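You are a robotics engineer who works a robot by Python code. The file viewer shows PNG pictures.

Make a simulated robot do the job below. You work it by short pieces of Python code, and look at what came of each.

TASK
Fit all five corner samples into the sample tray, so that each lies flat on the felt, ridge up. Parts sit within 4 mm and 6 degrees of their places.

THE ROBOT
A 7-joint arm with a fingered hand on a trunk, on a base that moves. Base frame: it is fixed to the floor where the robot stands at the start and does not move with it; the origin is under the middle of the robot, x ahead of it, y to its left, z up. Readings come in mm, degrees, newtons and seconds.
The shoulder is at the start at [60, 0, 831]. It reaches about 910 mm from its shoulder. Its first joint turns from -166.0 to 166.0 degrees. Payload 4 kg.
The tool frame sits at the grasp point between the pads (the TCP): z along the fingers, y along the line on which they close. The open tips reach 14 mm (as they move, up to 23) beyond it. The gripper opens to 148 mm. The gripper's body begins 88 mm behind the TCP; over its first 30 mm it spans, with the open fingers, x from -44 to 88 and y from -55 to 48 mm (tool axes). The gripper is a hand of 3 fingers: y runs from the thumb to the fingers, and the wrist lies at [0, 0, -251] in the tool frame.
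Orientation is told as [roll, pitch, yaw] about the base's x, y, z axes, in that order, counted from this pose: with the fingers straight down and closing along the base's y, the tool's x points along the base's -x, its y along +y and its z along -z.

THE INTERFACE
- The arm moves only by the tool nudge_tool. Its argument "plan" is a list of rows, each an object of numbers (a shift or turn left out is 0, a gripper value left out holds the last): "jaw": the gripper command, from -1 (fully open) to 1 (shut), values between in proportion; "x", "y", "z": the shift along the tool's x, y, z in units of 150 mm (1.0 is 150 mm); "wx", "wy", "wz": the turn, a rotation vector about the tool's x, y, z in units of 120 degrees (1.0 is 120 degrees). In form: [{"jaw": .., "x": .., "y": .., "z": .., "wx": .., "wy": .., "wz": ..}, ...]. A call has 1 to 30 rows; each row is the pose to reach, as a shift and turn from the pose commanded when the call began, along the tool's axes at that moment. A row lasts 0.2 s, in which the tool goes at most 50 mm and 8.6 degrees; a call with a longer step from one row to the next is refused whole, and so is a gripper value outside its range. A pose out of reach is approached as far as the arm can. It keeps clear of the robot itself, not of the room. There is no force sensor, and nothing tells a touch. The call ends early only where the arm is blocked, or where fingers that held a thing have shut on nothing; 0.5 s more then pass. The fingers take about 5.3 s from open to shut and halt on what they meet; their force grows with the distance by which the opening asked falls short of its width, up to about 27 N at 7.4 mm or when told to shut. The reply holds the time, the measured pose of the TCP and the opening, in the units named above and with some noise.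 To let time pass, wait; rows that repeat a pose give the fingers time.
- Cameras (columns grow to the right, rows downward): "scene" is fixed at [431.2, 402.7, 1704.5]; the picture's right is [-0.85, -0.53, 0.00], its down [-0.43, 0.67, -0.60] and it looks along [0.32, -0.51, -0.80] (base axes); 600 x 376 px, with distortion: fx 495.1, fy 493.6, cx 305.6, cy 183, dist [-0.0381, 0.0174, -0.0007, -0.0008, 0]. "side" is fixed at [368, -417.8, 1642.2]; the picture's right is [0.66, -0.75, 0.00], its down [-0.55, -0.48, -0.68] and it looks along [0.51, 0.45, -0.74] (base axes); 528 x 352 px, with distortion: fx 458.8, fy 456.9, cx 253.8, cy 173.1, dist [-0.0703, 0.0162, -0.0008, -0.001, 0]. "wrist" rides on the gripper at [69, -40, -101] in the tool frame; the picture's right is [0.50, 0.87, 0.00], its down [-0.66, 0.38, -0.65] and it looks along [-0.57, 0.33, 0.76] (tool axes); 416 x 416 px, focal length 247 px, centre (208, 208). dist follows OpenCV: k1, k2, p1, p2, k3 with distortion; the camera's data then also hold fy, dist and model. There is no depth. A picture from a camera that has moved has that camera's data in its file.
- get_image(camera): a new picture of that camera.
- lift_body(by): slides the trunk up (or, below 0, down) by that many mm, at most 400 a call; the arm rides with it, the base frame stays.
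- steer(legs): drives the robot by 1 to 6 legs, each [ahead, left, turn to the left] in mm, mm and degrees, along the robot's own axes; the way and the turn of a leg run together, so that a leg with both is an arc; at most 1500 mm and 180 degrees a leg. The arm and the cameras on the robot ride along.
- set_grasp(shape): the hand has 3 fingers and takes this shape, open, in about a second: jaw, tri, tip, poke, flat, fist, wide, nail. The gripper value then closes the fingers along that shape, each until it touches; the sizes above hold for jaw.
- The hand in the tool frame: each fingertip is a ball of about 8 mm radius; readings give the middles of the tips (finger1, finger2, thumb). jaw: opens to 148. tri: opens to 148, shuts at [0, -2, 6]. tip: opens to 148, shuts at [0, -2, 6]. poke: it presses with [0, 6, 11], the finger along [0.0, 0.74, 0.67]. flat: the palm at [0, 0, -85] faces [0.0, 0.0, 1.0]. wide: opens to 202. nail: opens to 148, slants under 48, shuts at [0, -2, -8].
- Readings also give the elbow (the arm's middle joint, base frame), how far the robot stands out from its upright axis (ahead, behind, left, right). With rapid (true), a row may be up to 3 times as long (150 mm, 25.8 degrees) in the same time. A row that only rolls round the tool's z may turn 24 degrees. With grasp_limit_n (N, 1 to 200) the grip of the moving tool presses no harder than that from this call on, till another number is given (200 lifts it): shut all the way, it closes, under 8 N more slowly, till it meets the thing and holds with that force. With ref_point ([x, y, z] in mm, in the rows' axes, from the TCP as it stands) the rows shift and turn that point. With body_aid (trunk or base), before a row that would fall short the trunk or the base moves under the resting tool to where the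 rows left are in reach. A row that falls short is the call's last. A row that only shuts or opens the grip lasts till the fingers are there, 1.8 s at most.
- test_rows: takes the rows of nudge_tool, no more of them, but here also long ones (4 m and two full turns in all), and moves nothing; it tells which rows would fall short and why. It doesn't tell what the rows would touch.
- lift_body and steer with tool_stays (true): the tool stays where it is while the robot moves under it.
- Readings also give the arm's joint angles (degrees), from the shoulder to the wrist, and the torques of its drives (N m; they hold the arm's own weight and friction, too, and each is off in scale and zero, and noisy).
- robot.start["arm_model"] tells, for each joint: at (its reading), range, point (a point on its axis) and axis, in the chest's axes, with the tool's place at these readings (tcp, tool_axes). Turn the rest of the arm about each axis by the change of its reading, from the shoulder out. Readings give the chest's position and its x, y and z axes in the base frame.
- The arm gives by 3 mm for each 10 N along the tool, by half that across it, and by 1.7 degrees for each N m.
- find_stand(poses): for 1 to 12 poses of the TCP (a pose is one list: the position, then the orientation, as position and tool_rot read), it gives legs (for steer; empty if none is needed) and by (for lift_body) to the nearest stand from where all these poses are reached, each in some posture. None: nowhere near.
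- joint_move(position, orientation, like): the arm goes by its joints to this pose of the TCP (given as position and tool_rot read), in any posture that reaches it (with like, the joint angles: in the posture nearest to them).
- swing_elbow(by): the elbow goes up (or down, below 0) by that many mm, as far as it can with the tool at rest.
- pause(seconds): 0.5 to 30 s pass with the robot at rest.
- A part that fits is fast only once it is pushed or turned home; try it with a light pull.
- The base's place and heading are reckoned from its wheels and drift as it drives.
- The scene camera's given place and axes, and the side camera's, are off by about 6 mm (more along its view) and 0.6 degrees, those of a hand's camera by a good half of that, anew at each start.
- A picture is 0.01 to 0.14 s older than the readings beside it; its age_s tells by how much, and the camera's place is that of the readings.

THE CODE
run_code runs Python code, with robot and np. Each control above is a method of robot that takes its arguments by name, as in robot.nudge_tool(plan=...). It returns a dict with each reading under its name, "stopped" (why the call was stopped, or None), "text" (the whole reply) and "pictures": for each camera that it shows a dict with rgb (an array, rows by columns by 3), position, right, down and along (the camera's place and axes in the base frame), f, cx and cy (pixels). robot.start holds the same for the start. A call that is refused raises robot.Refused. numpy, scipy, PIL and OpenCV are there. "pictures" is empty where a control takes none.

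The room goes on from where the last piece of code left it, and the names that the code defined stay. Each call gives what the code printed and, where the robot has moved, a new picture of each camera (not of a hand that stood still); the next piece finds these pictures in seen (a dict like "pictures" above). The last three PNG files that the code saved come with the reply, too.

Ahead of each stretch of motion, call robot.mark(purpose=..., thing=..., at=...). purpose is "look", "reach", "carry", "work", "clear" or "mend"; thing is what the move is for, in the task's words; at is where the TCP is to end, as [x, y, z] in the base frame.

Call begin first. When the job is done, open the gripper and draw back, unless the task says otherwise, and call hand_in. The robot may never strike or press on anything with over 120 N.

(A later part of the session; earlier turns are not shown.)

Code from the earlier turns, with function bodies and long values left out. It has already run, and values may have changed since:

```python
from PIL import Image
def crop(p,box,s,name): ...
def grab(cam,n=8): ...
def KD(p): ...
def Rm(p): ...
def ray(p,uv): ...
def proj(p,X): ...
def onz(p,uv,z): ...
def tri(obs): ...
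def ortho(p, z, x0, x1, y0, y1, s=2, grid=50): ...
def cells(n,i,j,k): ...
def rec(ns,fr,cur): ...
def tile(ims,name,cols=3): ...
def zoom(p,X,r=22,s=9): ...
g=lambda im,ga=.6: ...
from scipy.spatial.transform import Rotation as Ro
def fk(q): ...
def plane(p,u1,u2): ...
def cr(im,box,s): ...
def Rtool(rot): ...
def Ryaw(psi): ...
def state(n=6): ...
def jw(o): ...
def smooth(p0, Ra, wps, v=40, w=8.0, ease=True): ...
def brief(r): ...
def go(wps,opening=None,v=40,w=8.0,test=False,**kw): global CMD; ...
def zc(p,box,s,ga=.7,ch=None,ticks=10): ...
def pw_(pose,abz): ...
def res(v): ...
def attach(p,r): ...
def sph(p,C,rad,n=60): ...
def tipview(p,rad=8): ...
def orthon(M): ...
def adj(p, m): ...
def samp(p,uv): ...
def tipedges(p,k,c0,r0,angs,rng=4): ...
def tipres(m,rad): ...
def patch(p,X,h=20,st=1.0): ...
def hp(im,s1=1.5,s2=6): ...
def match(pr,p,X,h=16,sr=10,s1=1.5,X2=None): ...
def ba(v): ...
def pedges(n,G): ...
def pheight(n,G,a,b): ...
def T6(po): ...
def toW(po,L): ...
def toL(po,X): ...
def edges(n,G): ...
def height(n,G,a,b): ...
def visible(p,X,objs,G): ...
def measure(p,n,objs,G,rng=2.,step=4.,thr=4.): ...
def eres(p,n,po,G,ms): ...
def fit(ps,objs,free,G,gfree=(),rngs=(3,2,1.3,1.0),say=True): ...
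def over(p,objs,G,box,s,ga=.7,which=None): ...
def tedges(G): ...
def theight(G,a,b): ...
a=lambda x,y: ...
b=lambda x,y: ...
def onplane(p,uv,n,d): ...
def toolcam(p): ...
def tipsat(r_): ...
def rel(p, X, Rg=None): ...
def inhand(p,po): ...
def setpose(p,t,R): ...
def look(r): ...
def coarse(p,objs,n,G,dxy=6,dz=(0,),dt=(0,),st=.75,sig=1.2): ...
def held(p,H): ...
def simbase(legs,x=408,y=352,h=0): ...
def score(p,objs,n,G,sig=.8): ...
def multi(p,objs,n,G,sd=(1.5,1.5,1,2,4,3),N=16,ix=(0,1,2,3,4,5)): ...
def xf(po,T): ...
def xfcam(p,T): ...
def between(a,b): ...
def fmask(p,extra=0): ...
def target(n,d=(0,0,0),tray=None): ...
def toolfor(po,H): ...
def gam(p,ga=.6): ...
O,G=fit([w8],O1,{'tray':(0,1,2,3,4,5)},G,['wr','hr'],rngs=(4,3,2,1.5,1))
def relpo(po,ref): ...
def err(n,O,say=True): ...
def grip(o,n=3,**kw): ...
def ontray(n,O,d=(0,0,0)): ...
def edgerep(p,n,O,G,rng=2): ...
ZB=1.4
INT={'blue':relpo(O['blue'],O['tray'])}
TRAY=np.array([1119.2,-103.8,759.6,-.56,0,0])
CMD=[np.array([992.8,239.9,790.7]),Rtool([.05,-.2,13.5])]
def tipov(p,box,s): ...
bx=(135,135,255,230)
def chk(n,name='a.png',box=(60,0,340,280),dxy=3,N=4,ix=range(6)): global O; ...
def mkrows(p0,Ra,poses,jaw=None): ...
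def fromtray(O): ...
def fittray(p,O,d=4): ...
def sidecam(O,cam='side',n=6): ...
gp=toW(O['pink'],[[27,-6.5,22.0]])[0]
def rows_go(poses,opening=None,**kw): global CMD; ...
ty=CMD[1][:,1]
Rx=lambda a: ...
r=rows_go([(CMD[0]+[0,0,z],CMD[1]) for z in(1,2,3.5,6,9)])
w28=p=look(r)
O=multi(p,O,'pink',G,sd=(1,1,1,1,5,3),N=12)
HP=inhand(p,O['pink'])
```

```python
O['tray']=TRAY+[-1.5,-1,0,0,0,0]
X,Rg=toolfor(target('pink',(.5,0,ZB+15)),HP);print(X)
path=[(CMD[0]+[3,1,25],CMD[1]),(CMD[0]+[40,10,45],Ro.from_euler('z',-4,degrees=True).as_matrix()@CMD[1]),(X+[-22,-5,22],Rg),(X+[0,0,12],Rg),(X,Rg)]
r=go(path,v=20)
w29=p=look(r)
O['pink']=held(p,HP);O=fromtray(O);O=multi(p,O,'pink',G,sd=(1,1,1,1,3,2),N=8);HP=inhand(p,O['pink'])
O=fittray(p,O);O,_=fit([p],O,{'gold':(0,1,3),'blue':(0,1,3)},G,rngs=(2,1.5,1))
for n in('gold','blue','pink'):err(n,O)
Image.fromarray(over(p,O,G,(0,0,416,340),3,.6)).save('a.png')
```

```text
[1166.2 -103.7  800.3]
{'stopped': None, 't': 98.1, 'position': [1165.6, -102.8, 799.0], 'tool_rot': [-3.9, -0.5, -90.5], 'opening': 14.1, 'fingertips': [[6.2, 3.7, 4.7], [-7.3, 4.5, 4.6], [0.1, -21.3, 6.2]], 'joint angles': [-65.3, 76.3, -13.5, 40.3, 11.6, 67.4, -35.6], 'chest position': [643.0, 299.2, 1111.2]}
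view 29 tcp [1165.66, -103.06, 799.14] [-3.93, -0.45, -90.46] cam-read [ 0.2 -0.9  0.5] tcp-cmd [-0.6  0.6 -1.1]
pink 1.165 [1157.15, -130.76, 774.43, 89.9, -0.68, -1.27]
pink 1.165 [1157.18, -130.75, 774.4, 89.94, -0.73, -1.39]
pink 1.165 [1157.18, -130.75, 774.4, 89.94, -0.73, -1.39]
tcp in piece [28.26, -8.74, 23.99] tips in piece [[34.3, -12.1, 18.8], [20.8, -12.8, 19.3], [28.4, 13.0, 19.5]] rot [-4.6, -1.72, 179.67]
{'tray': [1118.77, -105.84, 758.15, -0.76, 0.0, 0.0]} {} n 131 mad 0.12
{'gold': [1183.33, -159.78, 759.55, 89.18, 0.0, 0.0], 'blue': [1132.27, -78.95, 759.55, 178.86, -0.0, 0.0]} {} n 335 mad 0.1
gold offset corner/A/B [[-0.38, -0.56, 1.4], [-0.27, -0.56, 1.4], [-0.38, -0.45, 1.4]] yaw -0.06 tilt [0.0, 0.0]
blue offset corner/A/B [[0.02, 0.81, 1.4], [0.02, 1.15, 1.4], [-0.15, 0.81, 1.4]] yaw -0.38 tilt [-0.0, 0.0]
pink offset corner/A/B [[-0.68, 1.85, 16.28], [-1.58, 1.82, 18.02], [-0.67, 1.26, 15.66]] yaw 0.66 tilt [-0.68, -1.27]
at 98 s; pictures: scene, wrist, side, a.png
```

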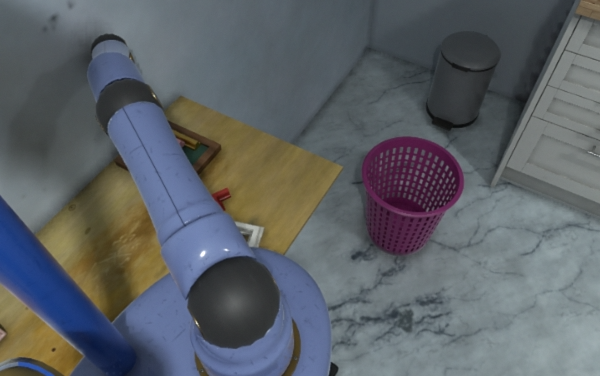

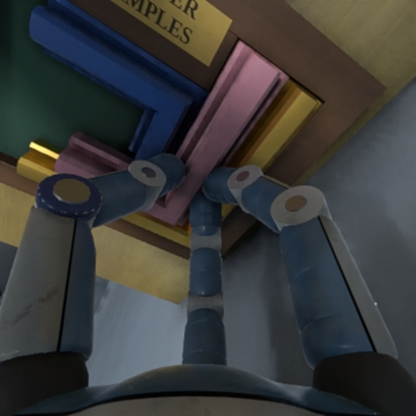

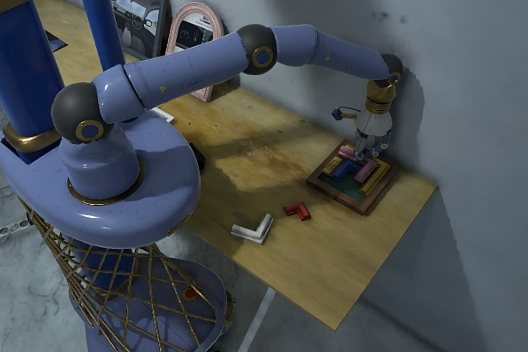

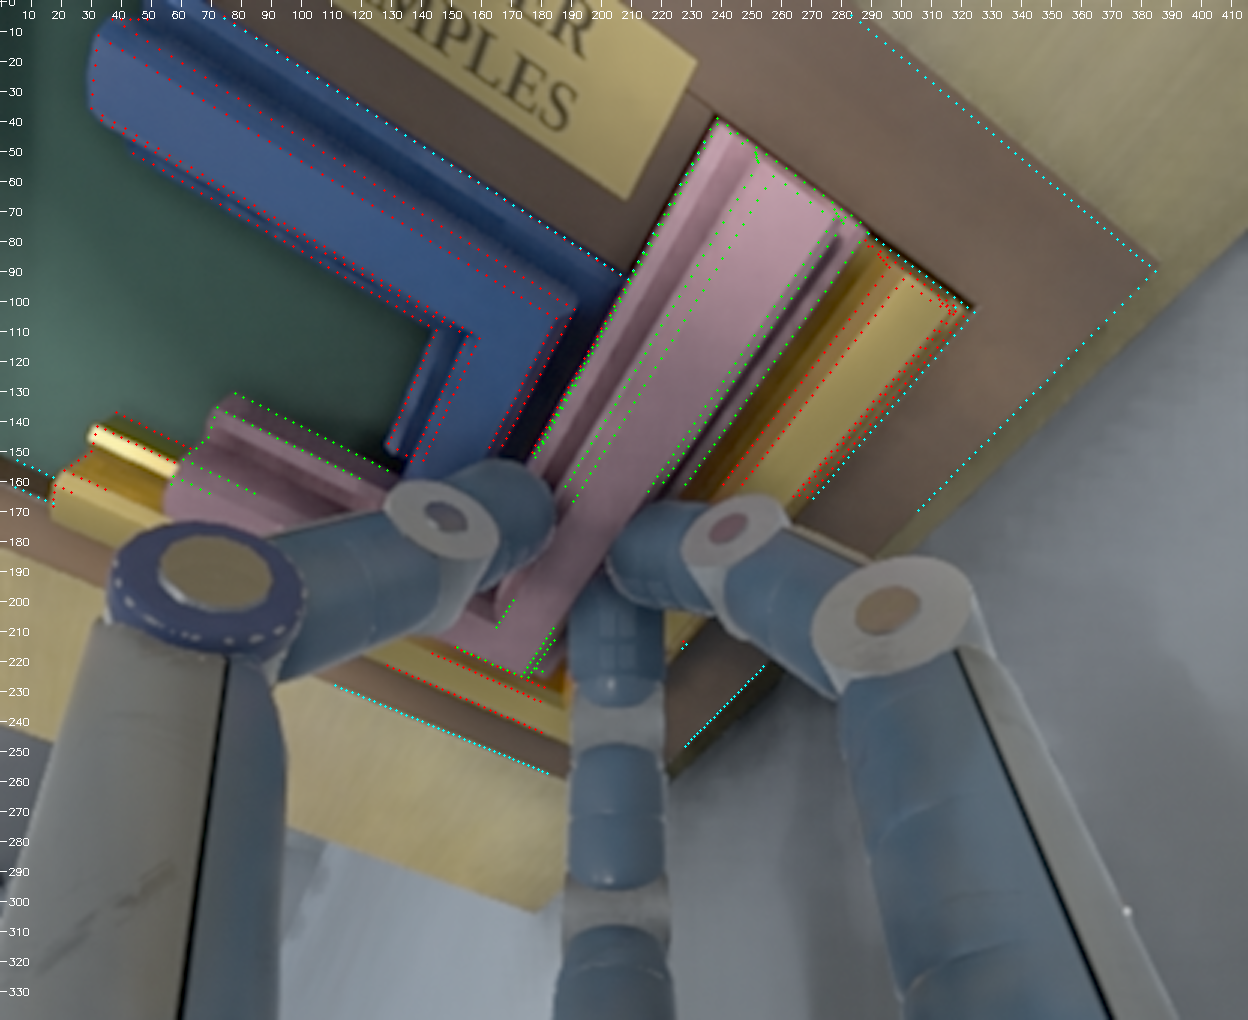

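```python
def measure_place(n,H,others,name='a.png',N=4,box=(0,0,416,340),s=3):
    global O
    p=look(r)
    O[n]=held(p,H);O=multi(p,O,n,G,sd=(1,1,1,1,2,2),N=N);H=inhand(p,O[n])
    O=fittray(p,O);O,_=fit([p],O,{k:(0,1,3) for k in others},G,rngs=(2,1.5,1),say=False)
    for k in list(others)+[n]:err(k,O)
    Image.fromarray(over(p,O,G,box,s,.6)).save(name);return p,H
e1=rel(w29,*toolfor(target('pink',(-.2,-.3,14)),HP));e2=rel(w29,*toolfor(target('pink',(-.2,-.3,10)),HP))
r=go([e1,e2],v=2.5,w=1.5)
w30,HP=measure_place('pink',HP,('gold','blue'))
```

```text
{'stopped': None, 't': 99.3, 'position': [1166.6, -104.4, 792.2], 'tool_rot': [-4.6, -1.5, -91.1], 'opening': 14.1, 'fingertips': [[6.2, 3.7, 4.7], [-7.3, 4.5, 4.6], [0.1, -21.3, 6.2]], 'joint angles': [-65.5, 78.0, -14.1, 38.2, 11.2, 67.9, -34.0], 'chest position': [643.0, 299.2, 1111.2]}
view 30 tcp [1166.3, -105.18, 792.35] [-4.59, -1.43, -91.15] cam-read [-1.  -2.6  0.5] tcp-cmd [-1.   0.2 -0.9]
pink 1.234 [1157.14, -133.29, 768.67, 89.14, 0.16, 1.17]
pink 1.234 [1157.14, -133.29, 768.67, 89.14, 0.16, 1.17]
pink 1.234 [1157.14, -133.29, 768.67, 89.14, 0.16, 1.17]
tcp in piece [27.75, -8.67, 24.28] tips in piece [[33.9, -12.0, 19.3], [20.4, -12.8, 19.4], [27.9, 13.0, 19.7]] rot [-4.43, -0.26, 179.71]
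{'tray': [1117.23, -105.23, 759.1, -0.52, 0.0, 0.0]} {} n 147 mad 0.09
gold offset corner/A/B [[0.34, -0.48, 1.4], [0.58, -0.48, 1.4], [0.34, -0.24, 1.4]] yaw -0.13 tilt [0.0, 0.0]
blue offset corner/A/B [[0.71, 0.31, 1.4], [0.71, 0.89, 1.4], [0.42, 0.31, 1.4]] yaw -0.63 tilt [-0.0, 0.0]
pink offset corner/A/B [[0.77, -1.44, 9.57], [1.24, -1.46, 7.95], [0.77, -1.12, 9.71]] yaw -0.34 tilt [0.16, 1.17]
at 99 s; pictures: scene, wrist, side, a.png
```

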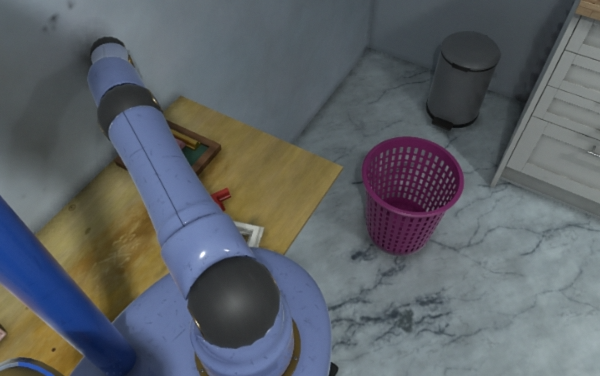

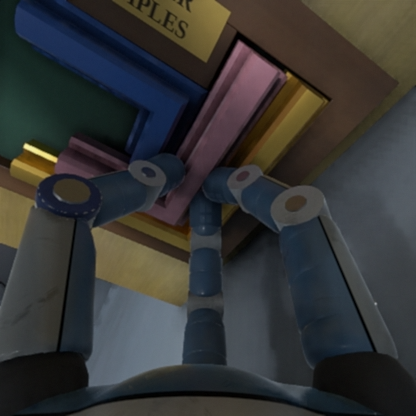

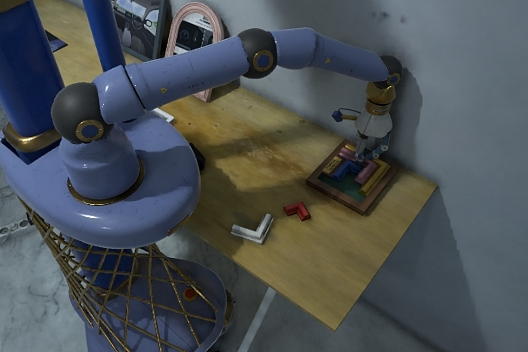

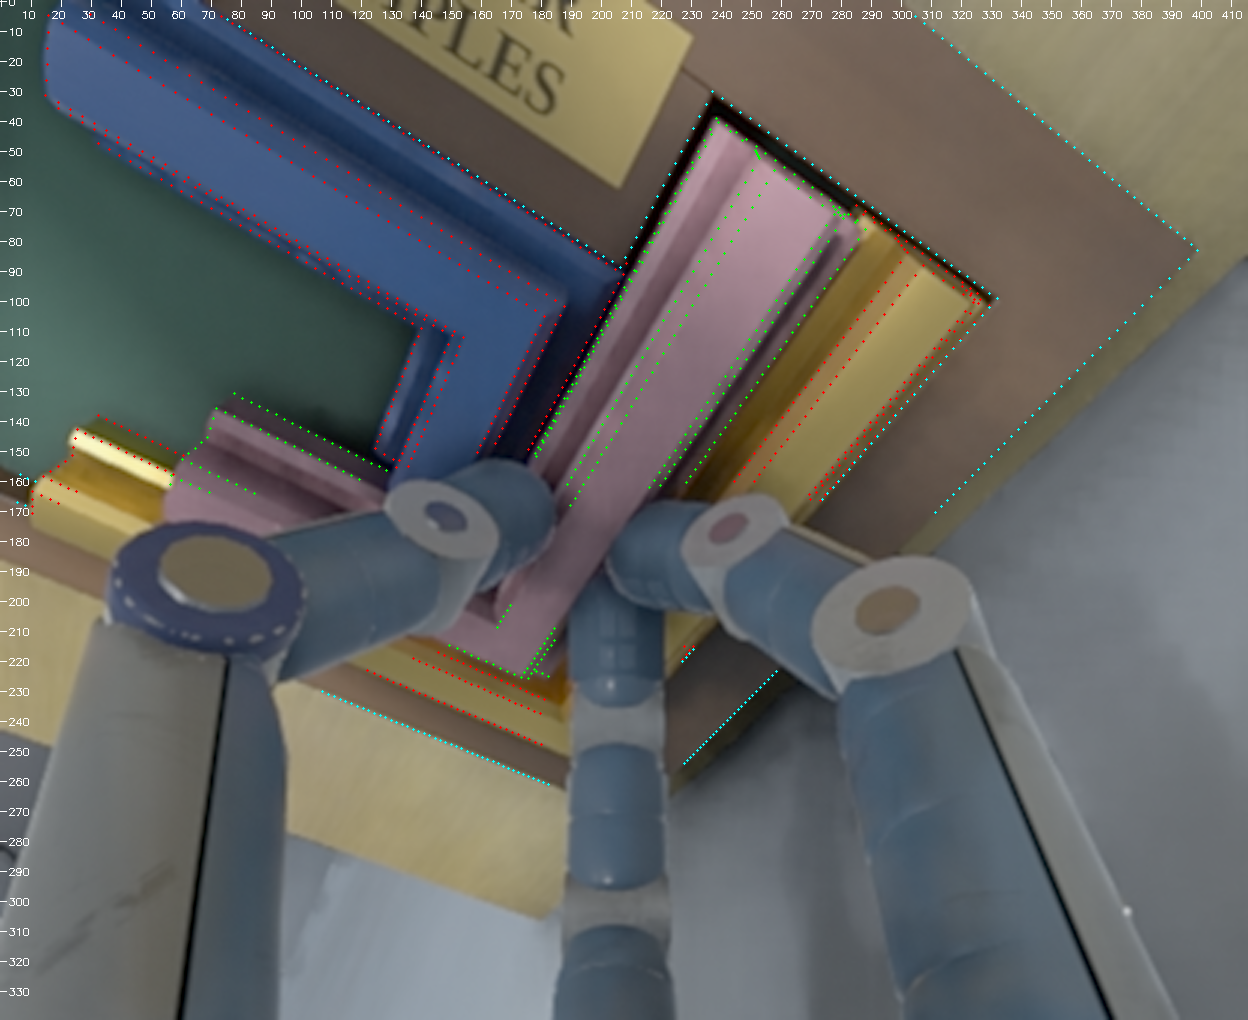

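```python
Rz=lambda a:Ro.from_euler('z',a,degrees=True).as_matrix()
Rn=Rx(.8)@Rz(.2)@CMD[1]
r=rows_go([(CMD[0]+[-.35,.8,-.5],Rn),(CMD[0]+[-.35,.8,-2],Rn),(CMD[0]+[-.35,.8,-3.7],Rn)])
w31,HP=measure_place('pink',HP,('gold','blue'))
```

```text
{'stopped': None, 't': 100.1, 'position': [1166.4, -104.0, 790.2], 'tool_rot': [-4.8, -0.9, -91.1], 'opening': 14.1, 'fingertips': [[6.2, 3.7, 4.7], [-6.6, 3.9, 5.0], [0.1, -21.3, 6.2]], 'joint angles': [-65.3, 78.7, -13.9, 37.1, 11.2, 68.7, -34.1], 'chest position': [643.0, 299.2, 1111.2]}
view 31 tcp [1166.08, -104.17, 789.98] [-4.83, -0.86, -91.1] cam-read [-1.1 -0.6 -0.7] tcp-cmd [-0.9  0.4  0.4]
pink 1.203 [1156.8, -132.03, 766.04, 89.05, 0.23, 0.55]
pink 1.203 [1156.8, -132.03, 766.04, 89.05, 0.23, 0.55]
pink 1.007 [1156.6, -133.7, 765.32, 88.9, 1.15, 5.31]
tcp in piece [27.78, -8.72, 24.24] tips in piece [[33.9, -12.0, 19.2], [21.1, -12.2, 19.0], [27.9, 13.0, 19.8]] rot [-4.61, -0.3, 179.85]
{'tray': [1118.3, -106.26, 758.5, -0.71, 0.0, 0.0]} {} n 123 mad 0.08
gold offset corner/A/B [[0.17, -0.31, 1.4], [0.06, -0.31, 1.4], [0.17, -0.41, 1.4]] yaw 0.06 tilt [0.0, 0.0]
blue offset corner/A/B [[-0.16, 0.81, 1.4], [-0.16, 1.12, 1.4], [-0.32, 0.81, 1.4]] yaw -0.33 tilt [-0.0, 0.0]
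pink offset corner/A/B [[-0.57, 0.97, 7.54], [-0.24, 0.96, 6.78], [-0.57, 1.2, 7.74]] yaw -0.25 tilt [0.23, 0.55]
at 100 s; pictures: scene, wrist, side, a.png
```

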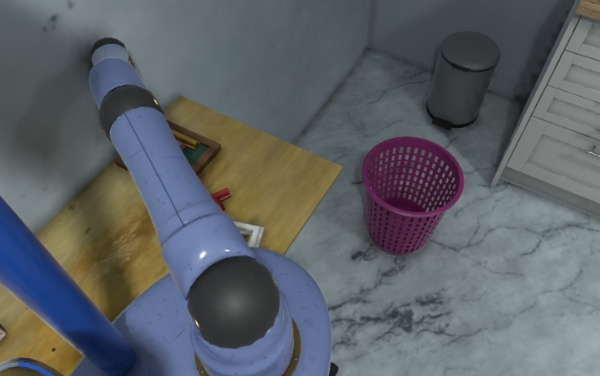

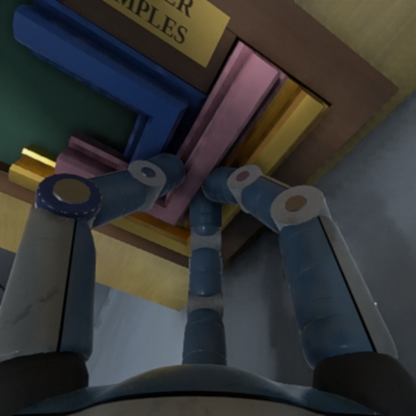

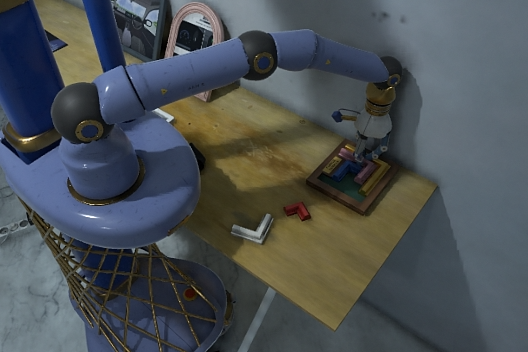

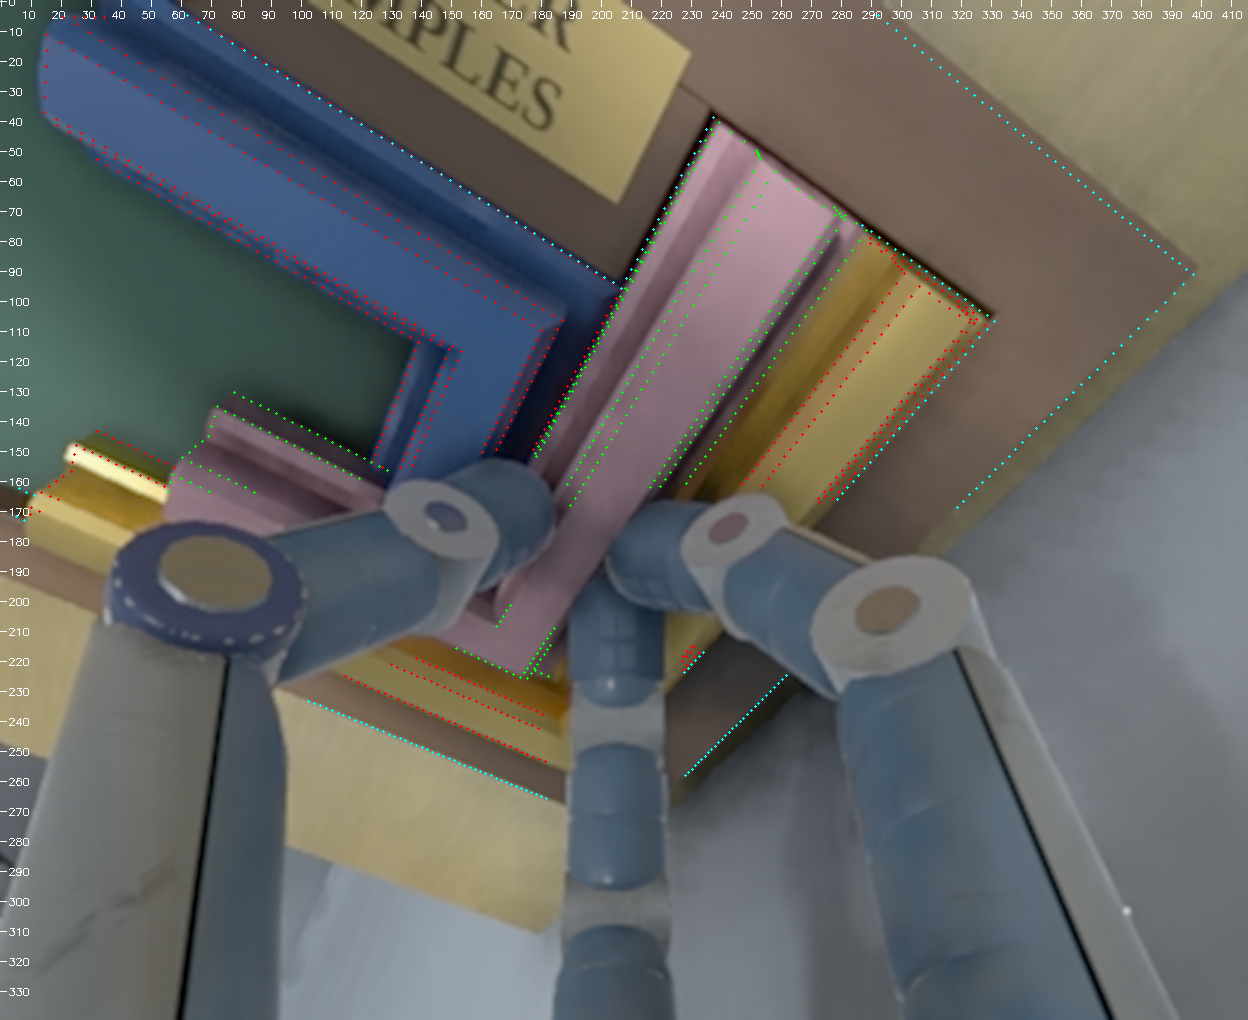

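```python
r=rows_go([(CMD[0]+[.2,-.6,-.5],CMD[1]),(CMD[0]+[.2,-.7,-1.3],CMD[1])])
robot.mark(purpose='clear',thing='pink corner sample',at=(CMD[0]+[0,0,20]).round(1).tolist())
r=grip(25,2)
def check_in(names,name='a.png',free=None,z=0):
    global O
    p=look(r)
    for n in names:
        if n not in INT: INT[n]=relpo(ontray(n,O,(0,0,ZB+z)),O['tray'])
    O=fittray(p,O);O,_=fit([p],O,{k:(0,1,3) for k in names},G,rngs=(2.5,2,1.5,1),say=False)
    if free: O=multi(p,O,free,G,sd=(1,1,2,1,3,2),N=8);inhand(p,O[free])
    for k in names:err(k,O)
    Image.fromarray(over(p,O,G,(0,0,416,340),3,.6)).save(name);return p
w32=check_in(('gold','blue','pink'),free='pink')
```

```text
{'stopped': None, 't': 100.7, 'position': [1167.5, -104.9, 788.2], 'tool_rot': [-4.8, -0.9, -91.1], 'opening': 14.0, 'fingertips': [[6.2, 3.7, 4.7], [-6.6, 3.9, 5.0], [0.1, -21.3, 6.2]], 'joint angles': [-65.2, 79.0, -13.9, 36.6, 11.2, 68.8, -34.1], 'chest position': [642.7, 299.4, 1111.2]}
{'stopped': None, 't': 102.4, 'position': [1165.7, -104.3, 788.8], 'tool_rot': [-4.8, -0.9, -91.1], 'opening': 23.1, 'fingertips': [[9.7, 6.0, 3.8], [-12.5, 5.7, 4.1], [-0.1, -21.7, 5.3]], 'joint angles': [-65.2, 78.9, -13.9, 36.8, 11.2, 68.8, -34.1], 'chest position': [641.0, 300.1, 1111.1]}
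view 32 tcp [1165.47, -104.69, 789.02] [-4.78, -0.94, -91.12] cam-read [-0.8 -1.3  0.7] tcp-cmd [-1.7  0.6  0.7]
{'tray': [1118.13, -104.76, 759.27, -0.41, 0.0, 0.0]} {} n 170 mad 0.11
pink 1.116 [1155.42, -131.87, 760.91, 88.89, -0.23, -0.6]
pink 1.116 [1155.42, -131.87, 760.91, 88.89, -0.23, -0.6]
pink 1.116 [1155.42, -131.87, 760.91, 88.89, -0.23, -0.6]
tcp in piece [27.67, -9.63, 27.79] tips in piece [[37.2, -15.3, 23.2], [15.0, -14.9, 23.5], [27.5, 12.5, 24.4]] rot [-5.01, -1.54, 179.99]
gold offset corner/A/B [[0.45, -0.48, 1.4], [0.6, -0.48, 1.4], [0.45, -0.33, 1.4]] yaw -0.08 tilt [0.0, 0.0]
blue offset corner/A/B [[1.28, -0.59, 1.4], [1.3, 0.75, 1.4], [0.61, -0.58, 1.4]] yaw -1.46 tilt [-0.0, 0.0]
pink offset corner/A/B [[-1.9, -0.58, 1.64], [-0.95, -0.59, 2.46], [-1.9, 0.06, 1.43]] yaw -0.7 tilt [-0.23, -0.6]
at 102 s; pictures: scene, wrist, side, a.png
```

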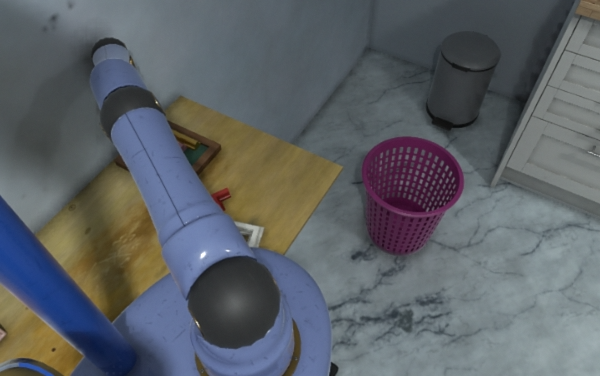

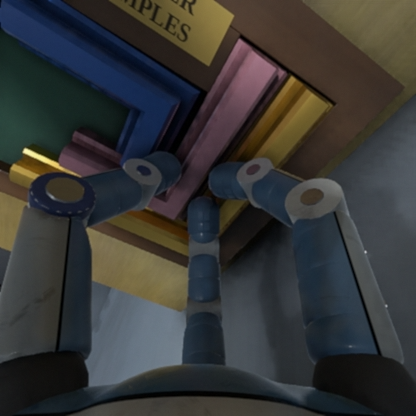

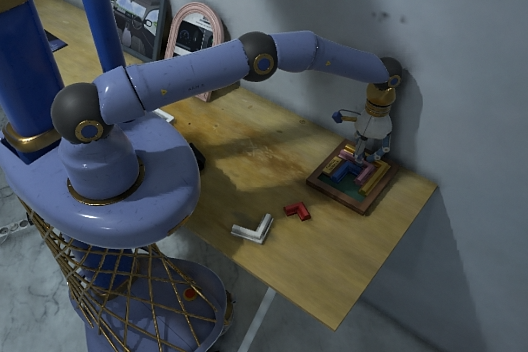

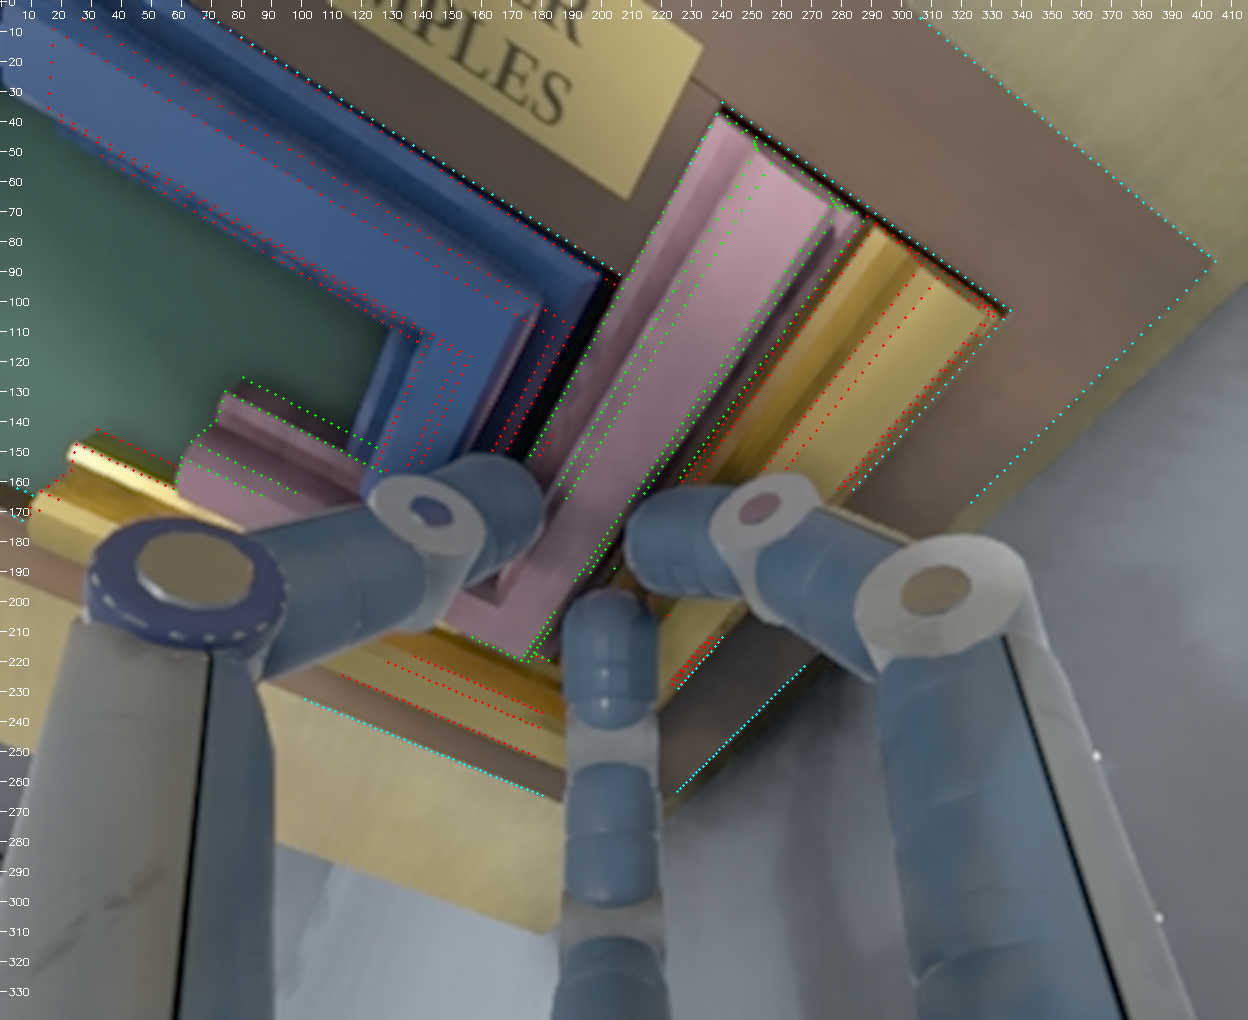

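```python
INT['pink']=relpo(O['pink'],O['tray']);INT['pink'][[2,4,5]]=[ZB,0,0];INT['blue'][0]-=5
TRAY=np.array([1118.0,-105.2,759.0,-.55,0,0]);O['tray']=TRAY.copy()
Rp=Ryaw(-90.6)@Rx(-4);X=toW(TRAY,[[-45.5,26.5,ZB+24.7]])[0]+[1,0,0]
robot.mark(purpose='mend',thing='blue corner sample',at=(X+[13,0,0]).round(1).tolist())
r=rows_go([(CMD[0]+[0,0,4],CMD[1]),(CMD[0]+[0,0,11],CMD[1])])
r=go([(CMD[0]+[-10,3,4],CMD[1]),(X+[0,0,18],Rp),(X,Rp)],opening=33,v=16,w=3)
w33=check_in(('gold','blue','pink'));inhand(w33,O['blue']);
```

```text
{'stopped': None, 't': 103.3, 'position': [1165.5, -104.8, 798.5], 'tool_rot': [-4.8, -0.9, -91.1], 'opening': 20.7, 'fingertips': [[12.7, 9.6, 7.2], [-13.6, 10.5, 5.7], [-0.1, -21.7, 5.3]], 'joint angles': [-65.3, 77.6, -13.8, 37.9, 11.1, 69.0, -34.2], 'chest position': [641.5, 299.9, 1111.1]}
{'stopped': None, 't': 105.8, 'position': [1073.1, -76.6, 784.2], 'tool_rot': [4.0, 0.0, -90.6], 'opening': 32.8, 'fingertips': [[19.7, 12.1, 6.2], [-21.4, 11.6, 5.8], [1.1, -25.5, 6.2]], 'joint angles': [-61.8, 56.4, -9.1, 87.1, 17.6, 34.9, -49.5], 'chest position': [642.4, 300.2, 1113.8]}
view 33 tcp [1072.82, -76.34, 784.2] [4.0, 0.09, -90.58] cam-read [-0.9  0.9  0. ] tcp-cmd [-0.9  1.9 -0.9]
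{'tray': [1118.05, -104.65, 759.15, -0.51, 0.0, 0.0]} {} n 322 mad 0.08
gold offset corner/A/B [[-1.53, -0.24, 1.4], [-1.05, -0.24, 1.4], [-1.53, 0.24, 1.4]] yaw -0.27 tilt [0.0, 0.0]
blue offset corner/A/B [[-4.73, -0.62, 1.4], [-4.72, 0.43, 1.4], [-5.26, -0.62, 1.4]] yaw -1.15 tilt [-0.0, 0.0]
pink offset corner/A/B [[-2.09, -0.61, 1.4], [-1.01, -0.62, 1.4], [-2.09, 0.11, 1.4]] yaw -0.79 tilt [0.0, 0.0]
tcp in piece [53.91, -1.18, 23.66] tips in piece [[41.8, -21.1, 18.3], [41.5, 20.0, 18.6], [78.9, -1.8, 15.7]] rot [4.0, 0.09, 91.09]
at 106 s; pictures: scene, wrist, side, a.png
```

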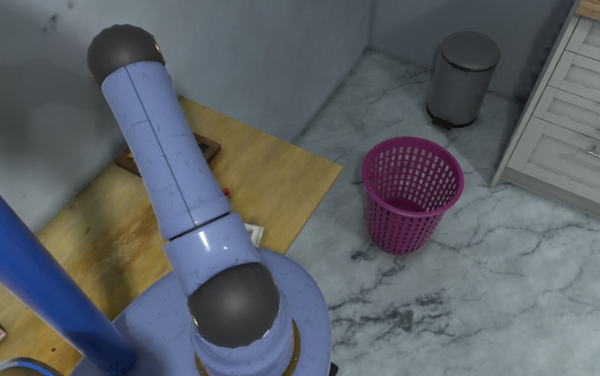

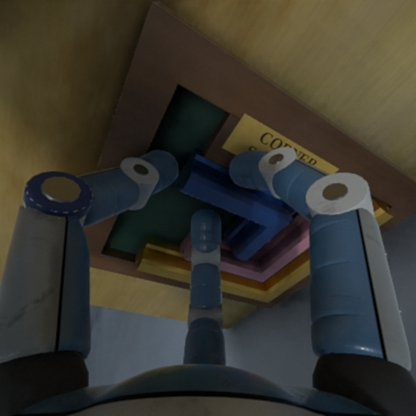

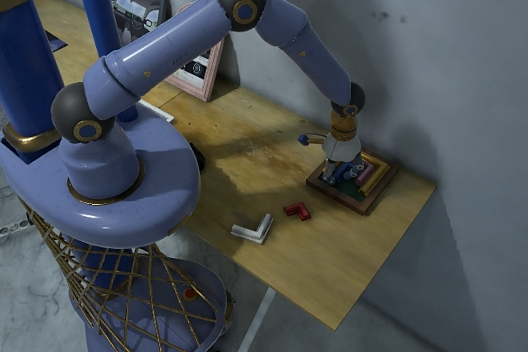

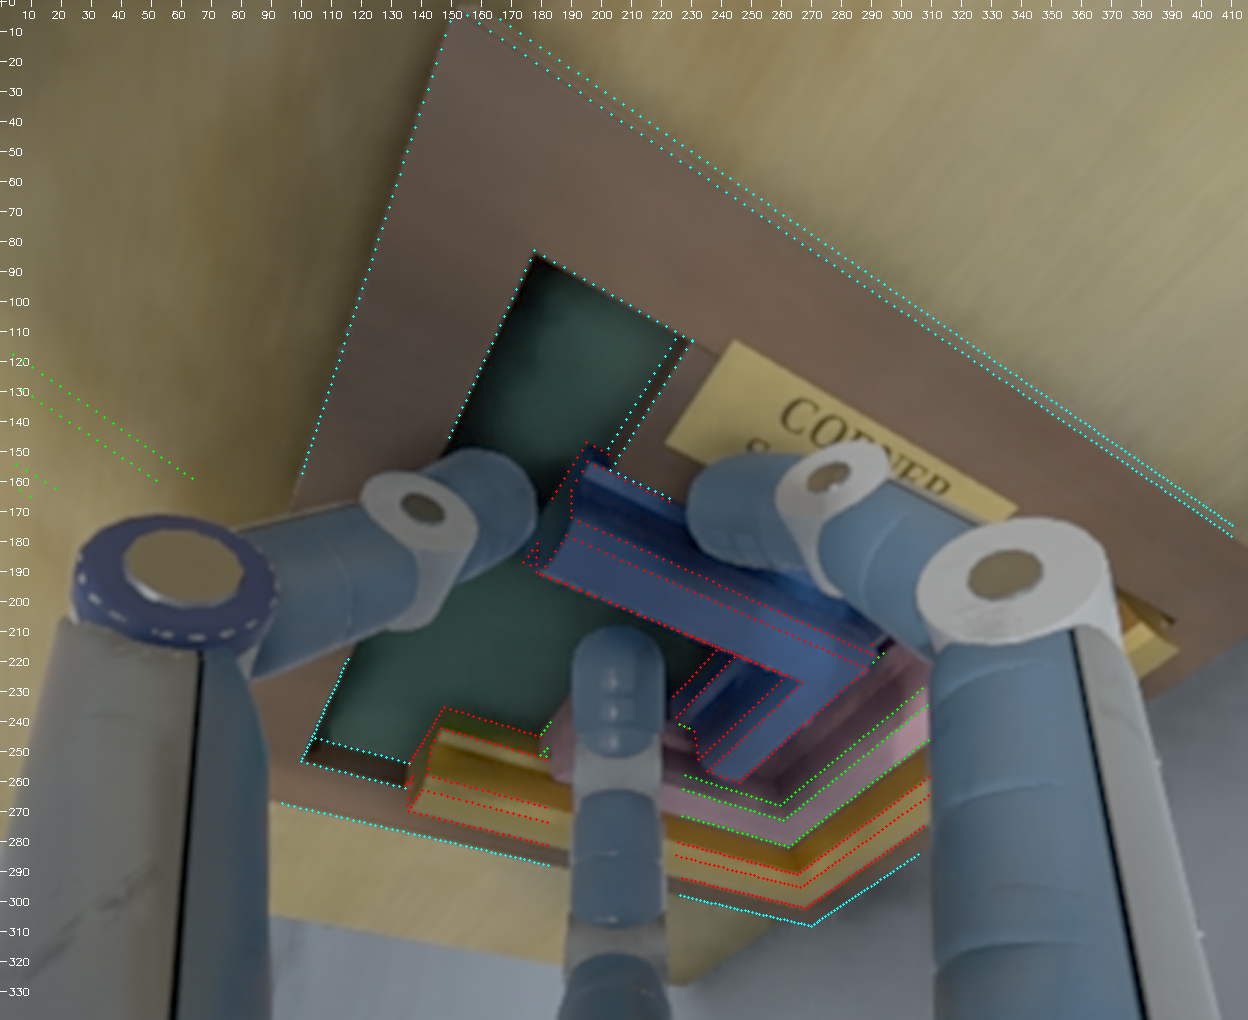

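```python
r=go([(CMD[0]+[13,-1.2,.4],CMD[1])],v=3.5)
for n,d in(('gold',.4),('pink',1),('blue',1.5)):INT[n]=relpo(ontray(n,O,(d,-.3 if n!='blue' else .4,ZB)),O['tray'])
w34=check_in(('gold','blue','pink'));inhand(w34,O['blue']);
```

```text
{'stopped': None, 't': 107.2, 'position': [1085.5, -78.3, 784.6], 'tool_rot': [3.9, 0.1, -90.7], 'opening': 33.5, 'fingertips': [[20.8, 11.5, 6.0], [-21.4, 11.6, 5.8], [1.1, -25.5, 6.2]], 'joint angles': [-62.4, 57.8, -9.4, 83.8, 17.3, 36.8, -48.3], 'chest position': [642.3, 300.1, 1113.8]}
view 34 tcp [1085.05, -78.53, 784.61] [3.87, 0.13, -90.68] cam-read [-1.5 -0.8  0. ] tcp-cmd [-1.7  0.9 -0.9]
{'tray': [1118.27, -104.79, 759.81, -0.57, 0.0, 0.0]} {} n 328 mad 0.08
gold offset corner/A/B [[-1.36, 0.08, 1.4], [-0.14, 0.07, 1.4], [-1.35, 1.29, 1.4]] yaw -0.66 tilt [0.0, 0.0]
blue offset corner/A/B [[1.5, -1.11, 1.4], [1.51, -0.42, 1.4], [1.16, -1.11, 1.4]] yaw -0.75 tilt [0.0, 0.0]
pink offset corner/A/B [[-0.45, -0.5, 1.4], [0.97, -0.51, 1.4], [-0.44, 0.45, 1.4]] yaw -1.03 tilt [0.0, 0.0]
tcp in piece [48.13, -0.14, 23.39] tips in piece [[36.5, -21.1, 18.2], [35.9, 21.1, 18.3], [73.2, -1.0, 15.5]] rot [3.87, 0.13, 90.64]
at 107 s; pictures: scene, wrist, side, a.png
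```

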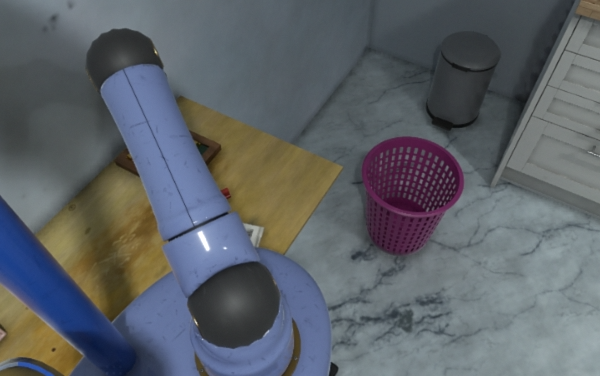

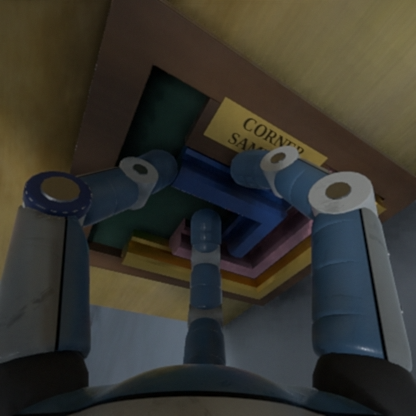

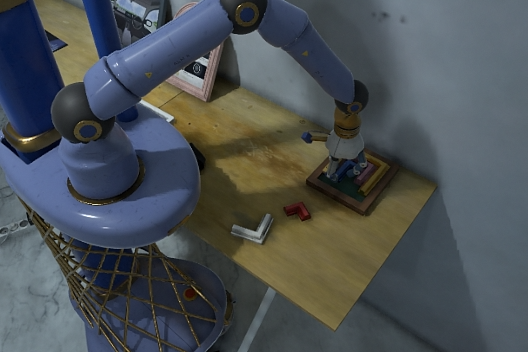

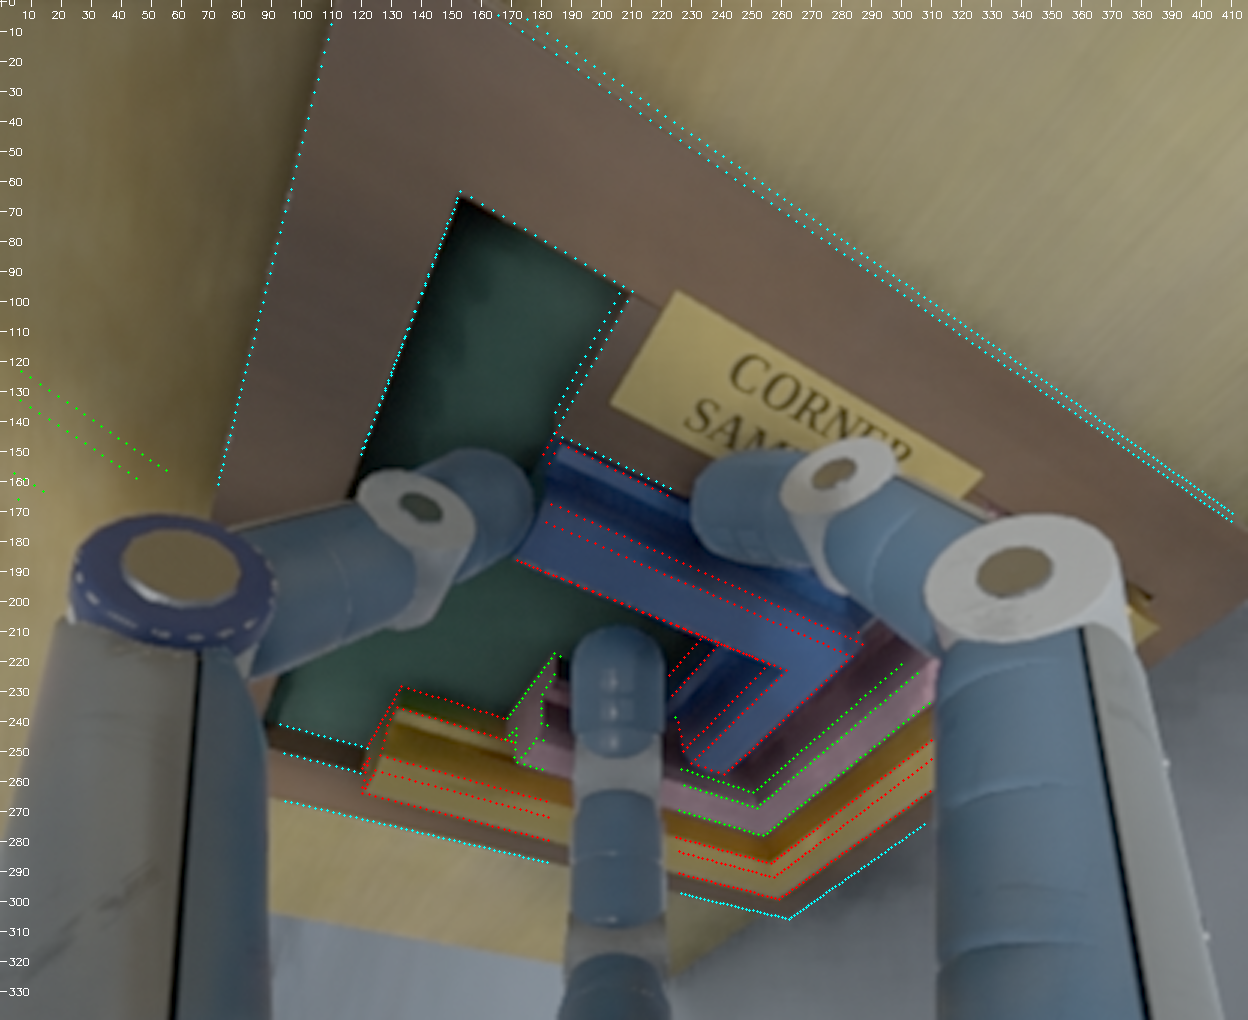

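```python
O1,_=fit([w34],O,{'tray':range(6)},G,rngs=(2,1.5,1))
def intray(p,O):
    # camera expressed in the tray's frame
    t,R=T6(O['tray']);q=dict(p);q['position']=R.T@(p['position']-t)
    for k in('right','down','along'):q[k]=R.T@p[k]
    if 'tt' in p:q['tt']=R.T@(p['tt']-t);q['Rt']=R.T@p['Rt']
    return q
q=intray(w34,O1);OT={'tray':np.zeros(6),**{n:relpo(O[n],O['tray']) for n in INT}}
OT,_=fit([q],OT,{n:(0,1,3) for n in INT},G,rngs=(2,1.5,1))
for n in INT:err(n,OT)
tile([over(q,OT,G,(80,205,200,290),9,.5)],'a.png',1);tile([zc(q,(80,205,200,290),9,.5)],'b.png',1)
s=sidecam(O);tile([over(s,O,G,(330,150,400,220),8,which=['gold','pink','tray']),zc(s,(330,150,400,220),8)],'c.png',2)
```

```text
{'tray': [1118.23, -104.66, 760.27, -0.61, 0.35, 0.09]} {} n 325 mad 0.06
{'blue': [14.2, 25.59, 1.4, 179.35, 0.0, 0.0], 'gold': [64.02, -52.22, 1.4, 89.35, 0.0, 0.0], 'pink': [38.73, -26.3, 1.4, 89.4, 0.0, 0.0]} {} n 460 mad 0.07
blue offset corner/A/B [[1.07, -0.67, 1.4], [1.07, -0.07, 1.4], [0.77, -0.67, 1.4]] yaw -0.65 tilt [0.0, 0.0]
gold offset corner/A/B [[-1.63, 0.3, 1.4], [-0.44, 0.29, 1.4], [-1.63, 1.49, 1.4]] yaw -0.65 tilt [0.0, 0.0]
pink offset corner/A/B [[-0.66, -0.04, 1.4], [0.17, -0.04, 1.4], [-0.66, 0.52, 1.4]] yaw -0.6 tilt [0.0, 0.0]
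at 107 s; pictures: a.png, b.png, c.png
```

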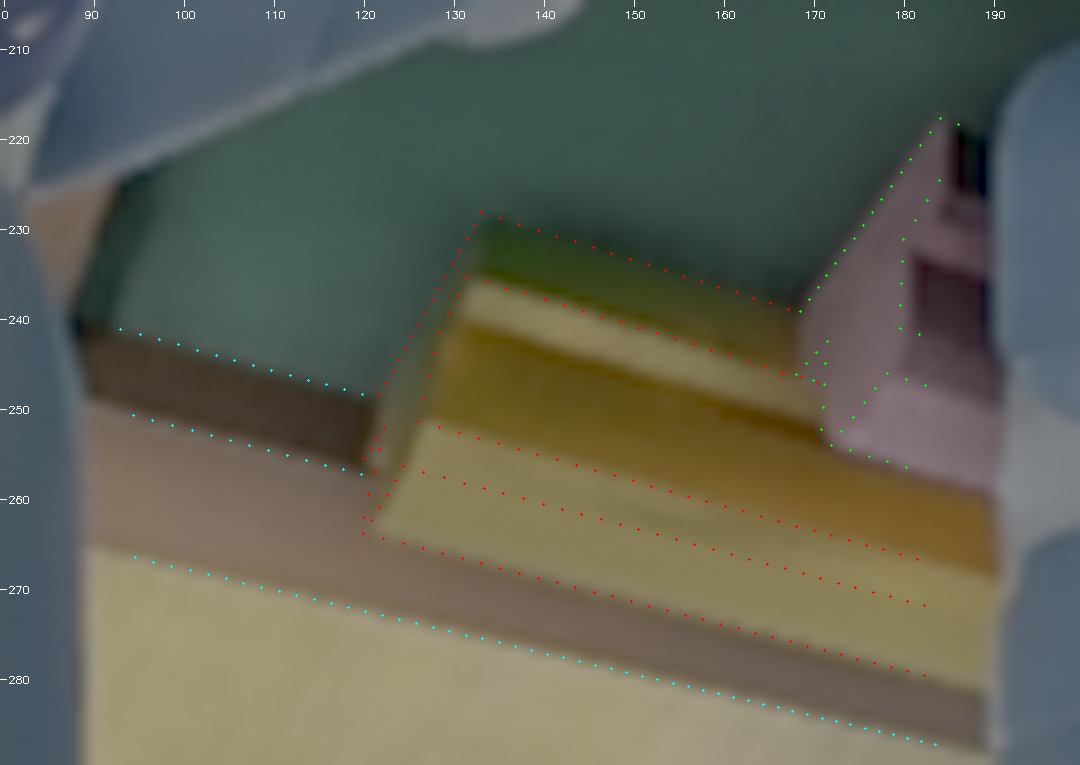

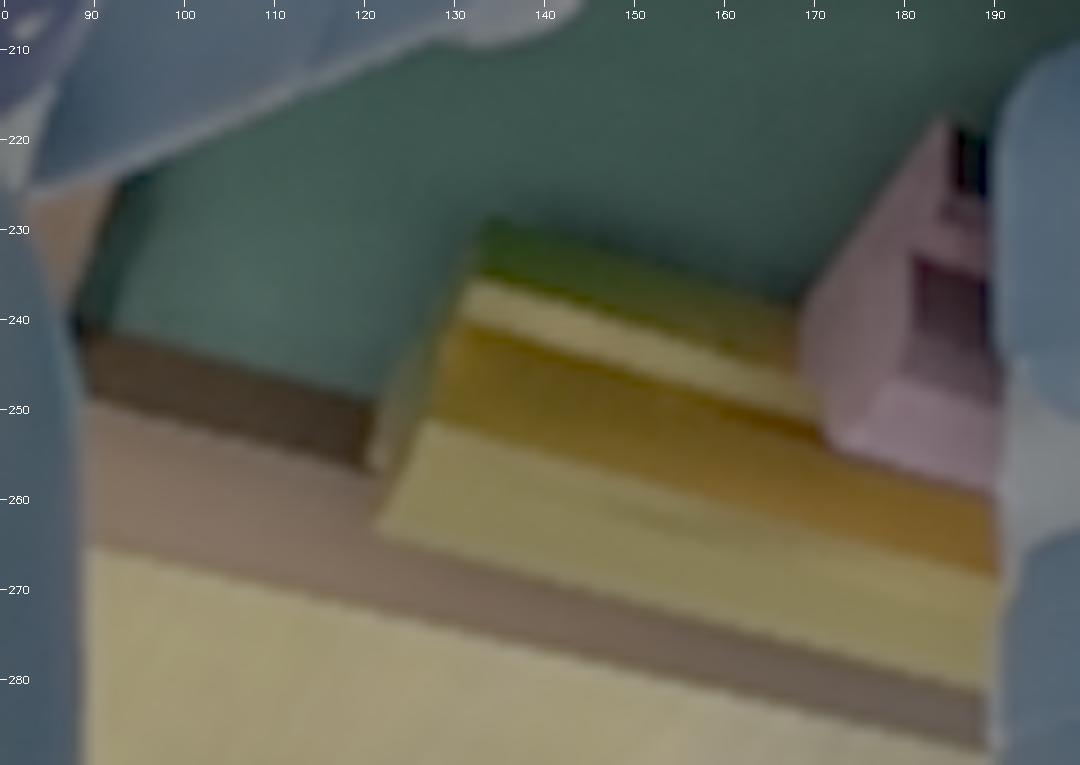

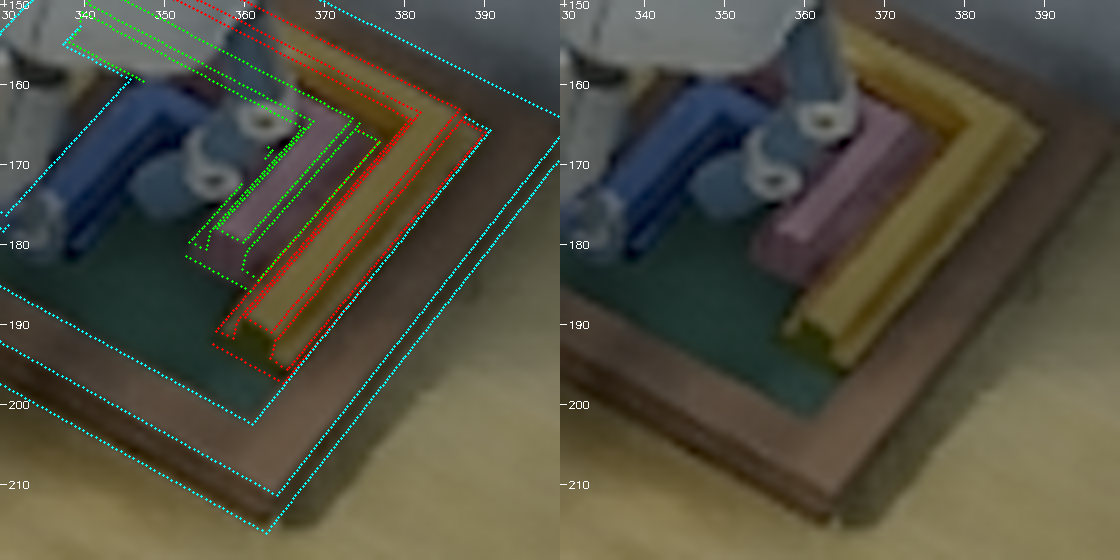

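```python
r=rows_go([(CMD[0]+[1,.2,0],CMD[1]),(CMD[0]+[2,.5,0],CMD[1])])
w35=check_in(('gold','blue','pink'));inhand(w35,O['blue']);
def slot(p):
    O1,_=fit([p],O,{'tray':range(6)},G,rngs=(2,1.5,1),say=False)
    q=intray(p,O1);OT={'tray':np.zeros(6),**{n:relpo(O[n],O['tray']) for n in INT}}
    OT,_=fit([q],OT,{n:(0,1,3) for n in INT},G,rngs=(2,1.5,1),say=False)
    for n in INT:err(n,OT)
    return q,OT
q,OT=slot(w35)
```

```text
{'stopped': None, 't': 108.1, 'position': [1088.2, -78.2, 784.2], 'tool_rot': [4.1, -0.1, -90.6], 'opening': 34.2, 'fingertips': [[20.8, 11.5, 6.0], [-21.4, 11.6, 5.8], [0.0, -26.5, 5.6]], 'joint angles': [-62.6, 58.0, -9.4, 83.3, 17.2, 37.0, -48.0], 'chest position': [642.1, 300.1, 1113.8]}
view 35 tcp [1087.68, -78.61, 784.36] [3.97, -0.02, -90.6] cam-read [-1.7 -1.4  0.5] tcp-cmd [-1.1  0.4 -1.1]
{'tray': [1119.43, -105.48, 759.28, -0.52, 0.0, 0.0]} {} n 328 mad 0.08
gold offset corner/A/B [[-0.08, 0.05, 1.4], [0.11, 0.05, 1.4], [-0.08, 0.25, 1.4]] yaw -0.11 tilt [0.0, 0.0]
blue offset corner/A/B [[1.7, -0.95, 1.4], [1.71, -0.15, 1.4], [1.3, -0.95, 1.4]] yaw -0.87 tilt [0.0, 0.0]
pink offset corner/A/B [[0.58, -0.54, 1.4], [1.01, -0.54, 1.4], [0.58, -0.26, 1.4]] yaw -0.31 tilt [0.0, 0.0]
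tcp in piece [46.84, -0.56, 23.68] tips in piece [[35.2, -21.5, 18.5], [34.6, 20.7, 18.7], [72.9, -0.2, 16.3]] rot [3.97, -0.02, 90.8]
blue offset corner/A/B [[1.52, -0.76, 1.4], [1.52, -0.02, 1.4], [1.15, -0.76, 1.4]] yaw -0.81 tilt [0.0, 0.0]
gold offset corner/A/B [[-0.19, 0.14, 1.4], [-0.05, 0.14, 1.4], [-0.19, 0.29, 1.4]] yaw -0.08 tilt [0.0, 0.0]
pink offset corner/A/B [[0.47, -0.36, 1.4], [0.69, -0.36, 1.4], [0.47, -0.21, 1.4]] yaw -0.16 tilt [0.0, 0.0]
at 108 s; pictures: scene, wrist, side, a.png
```

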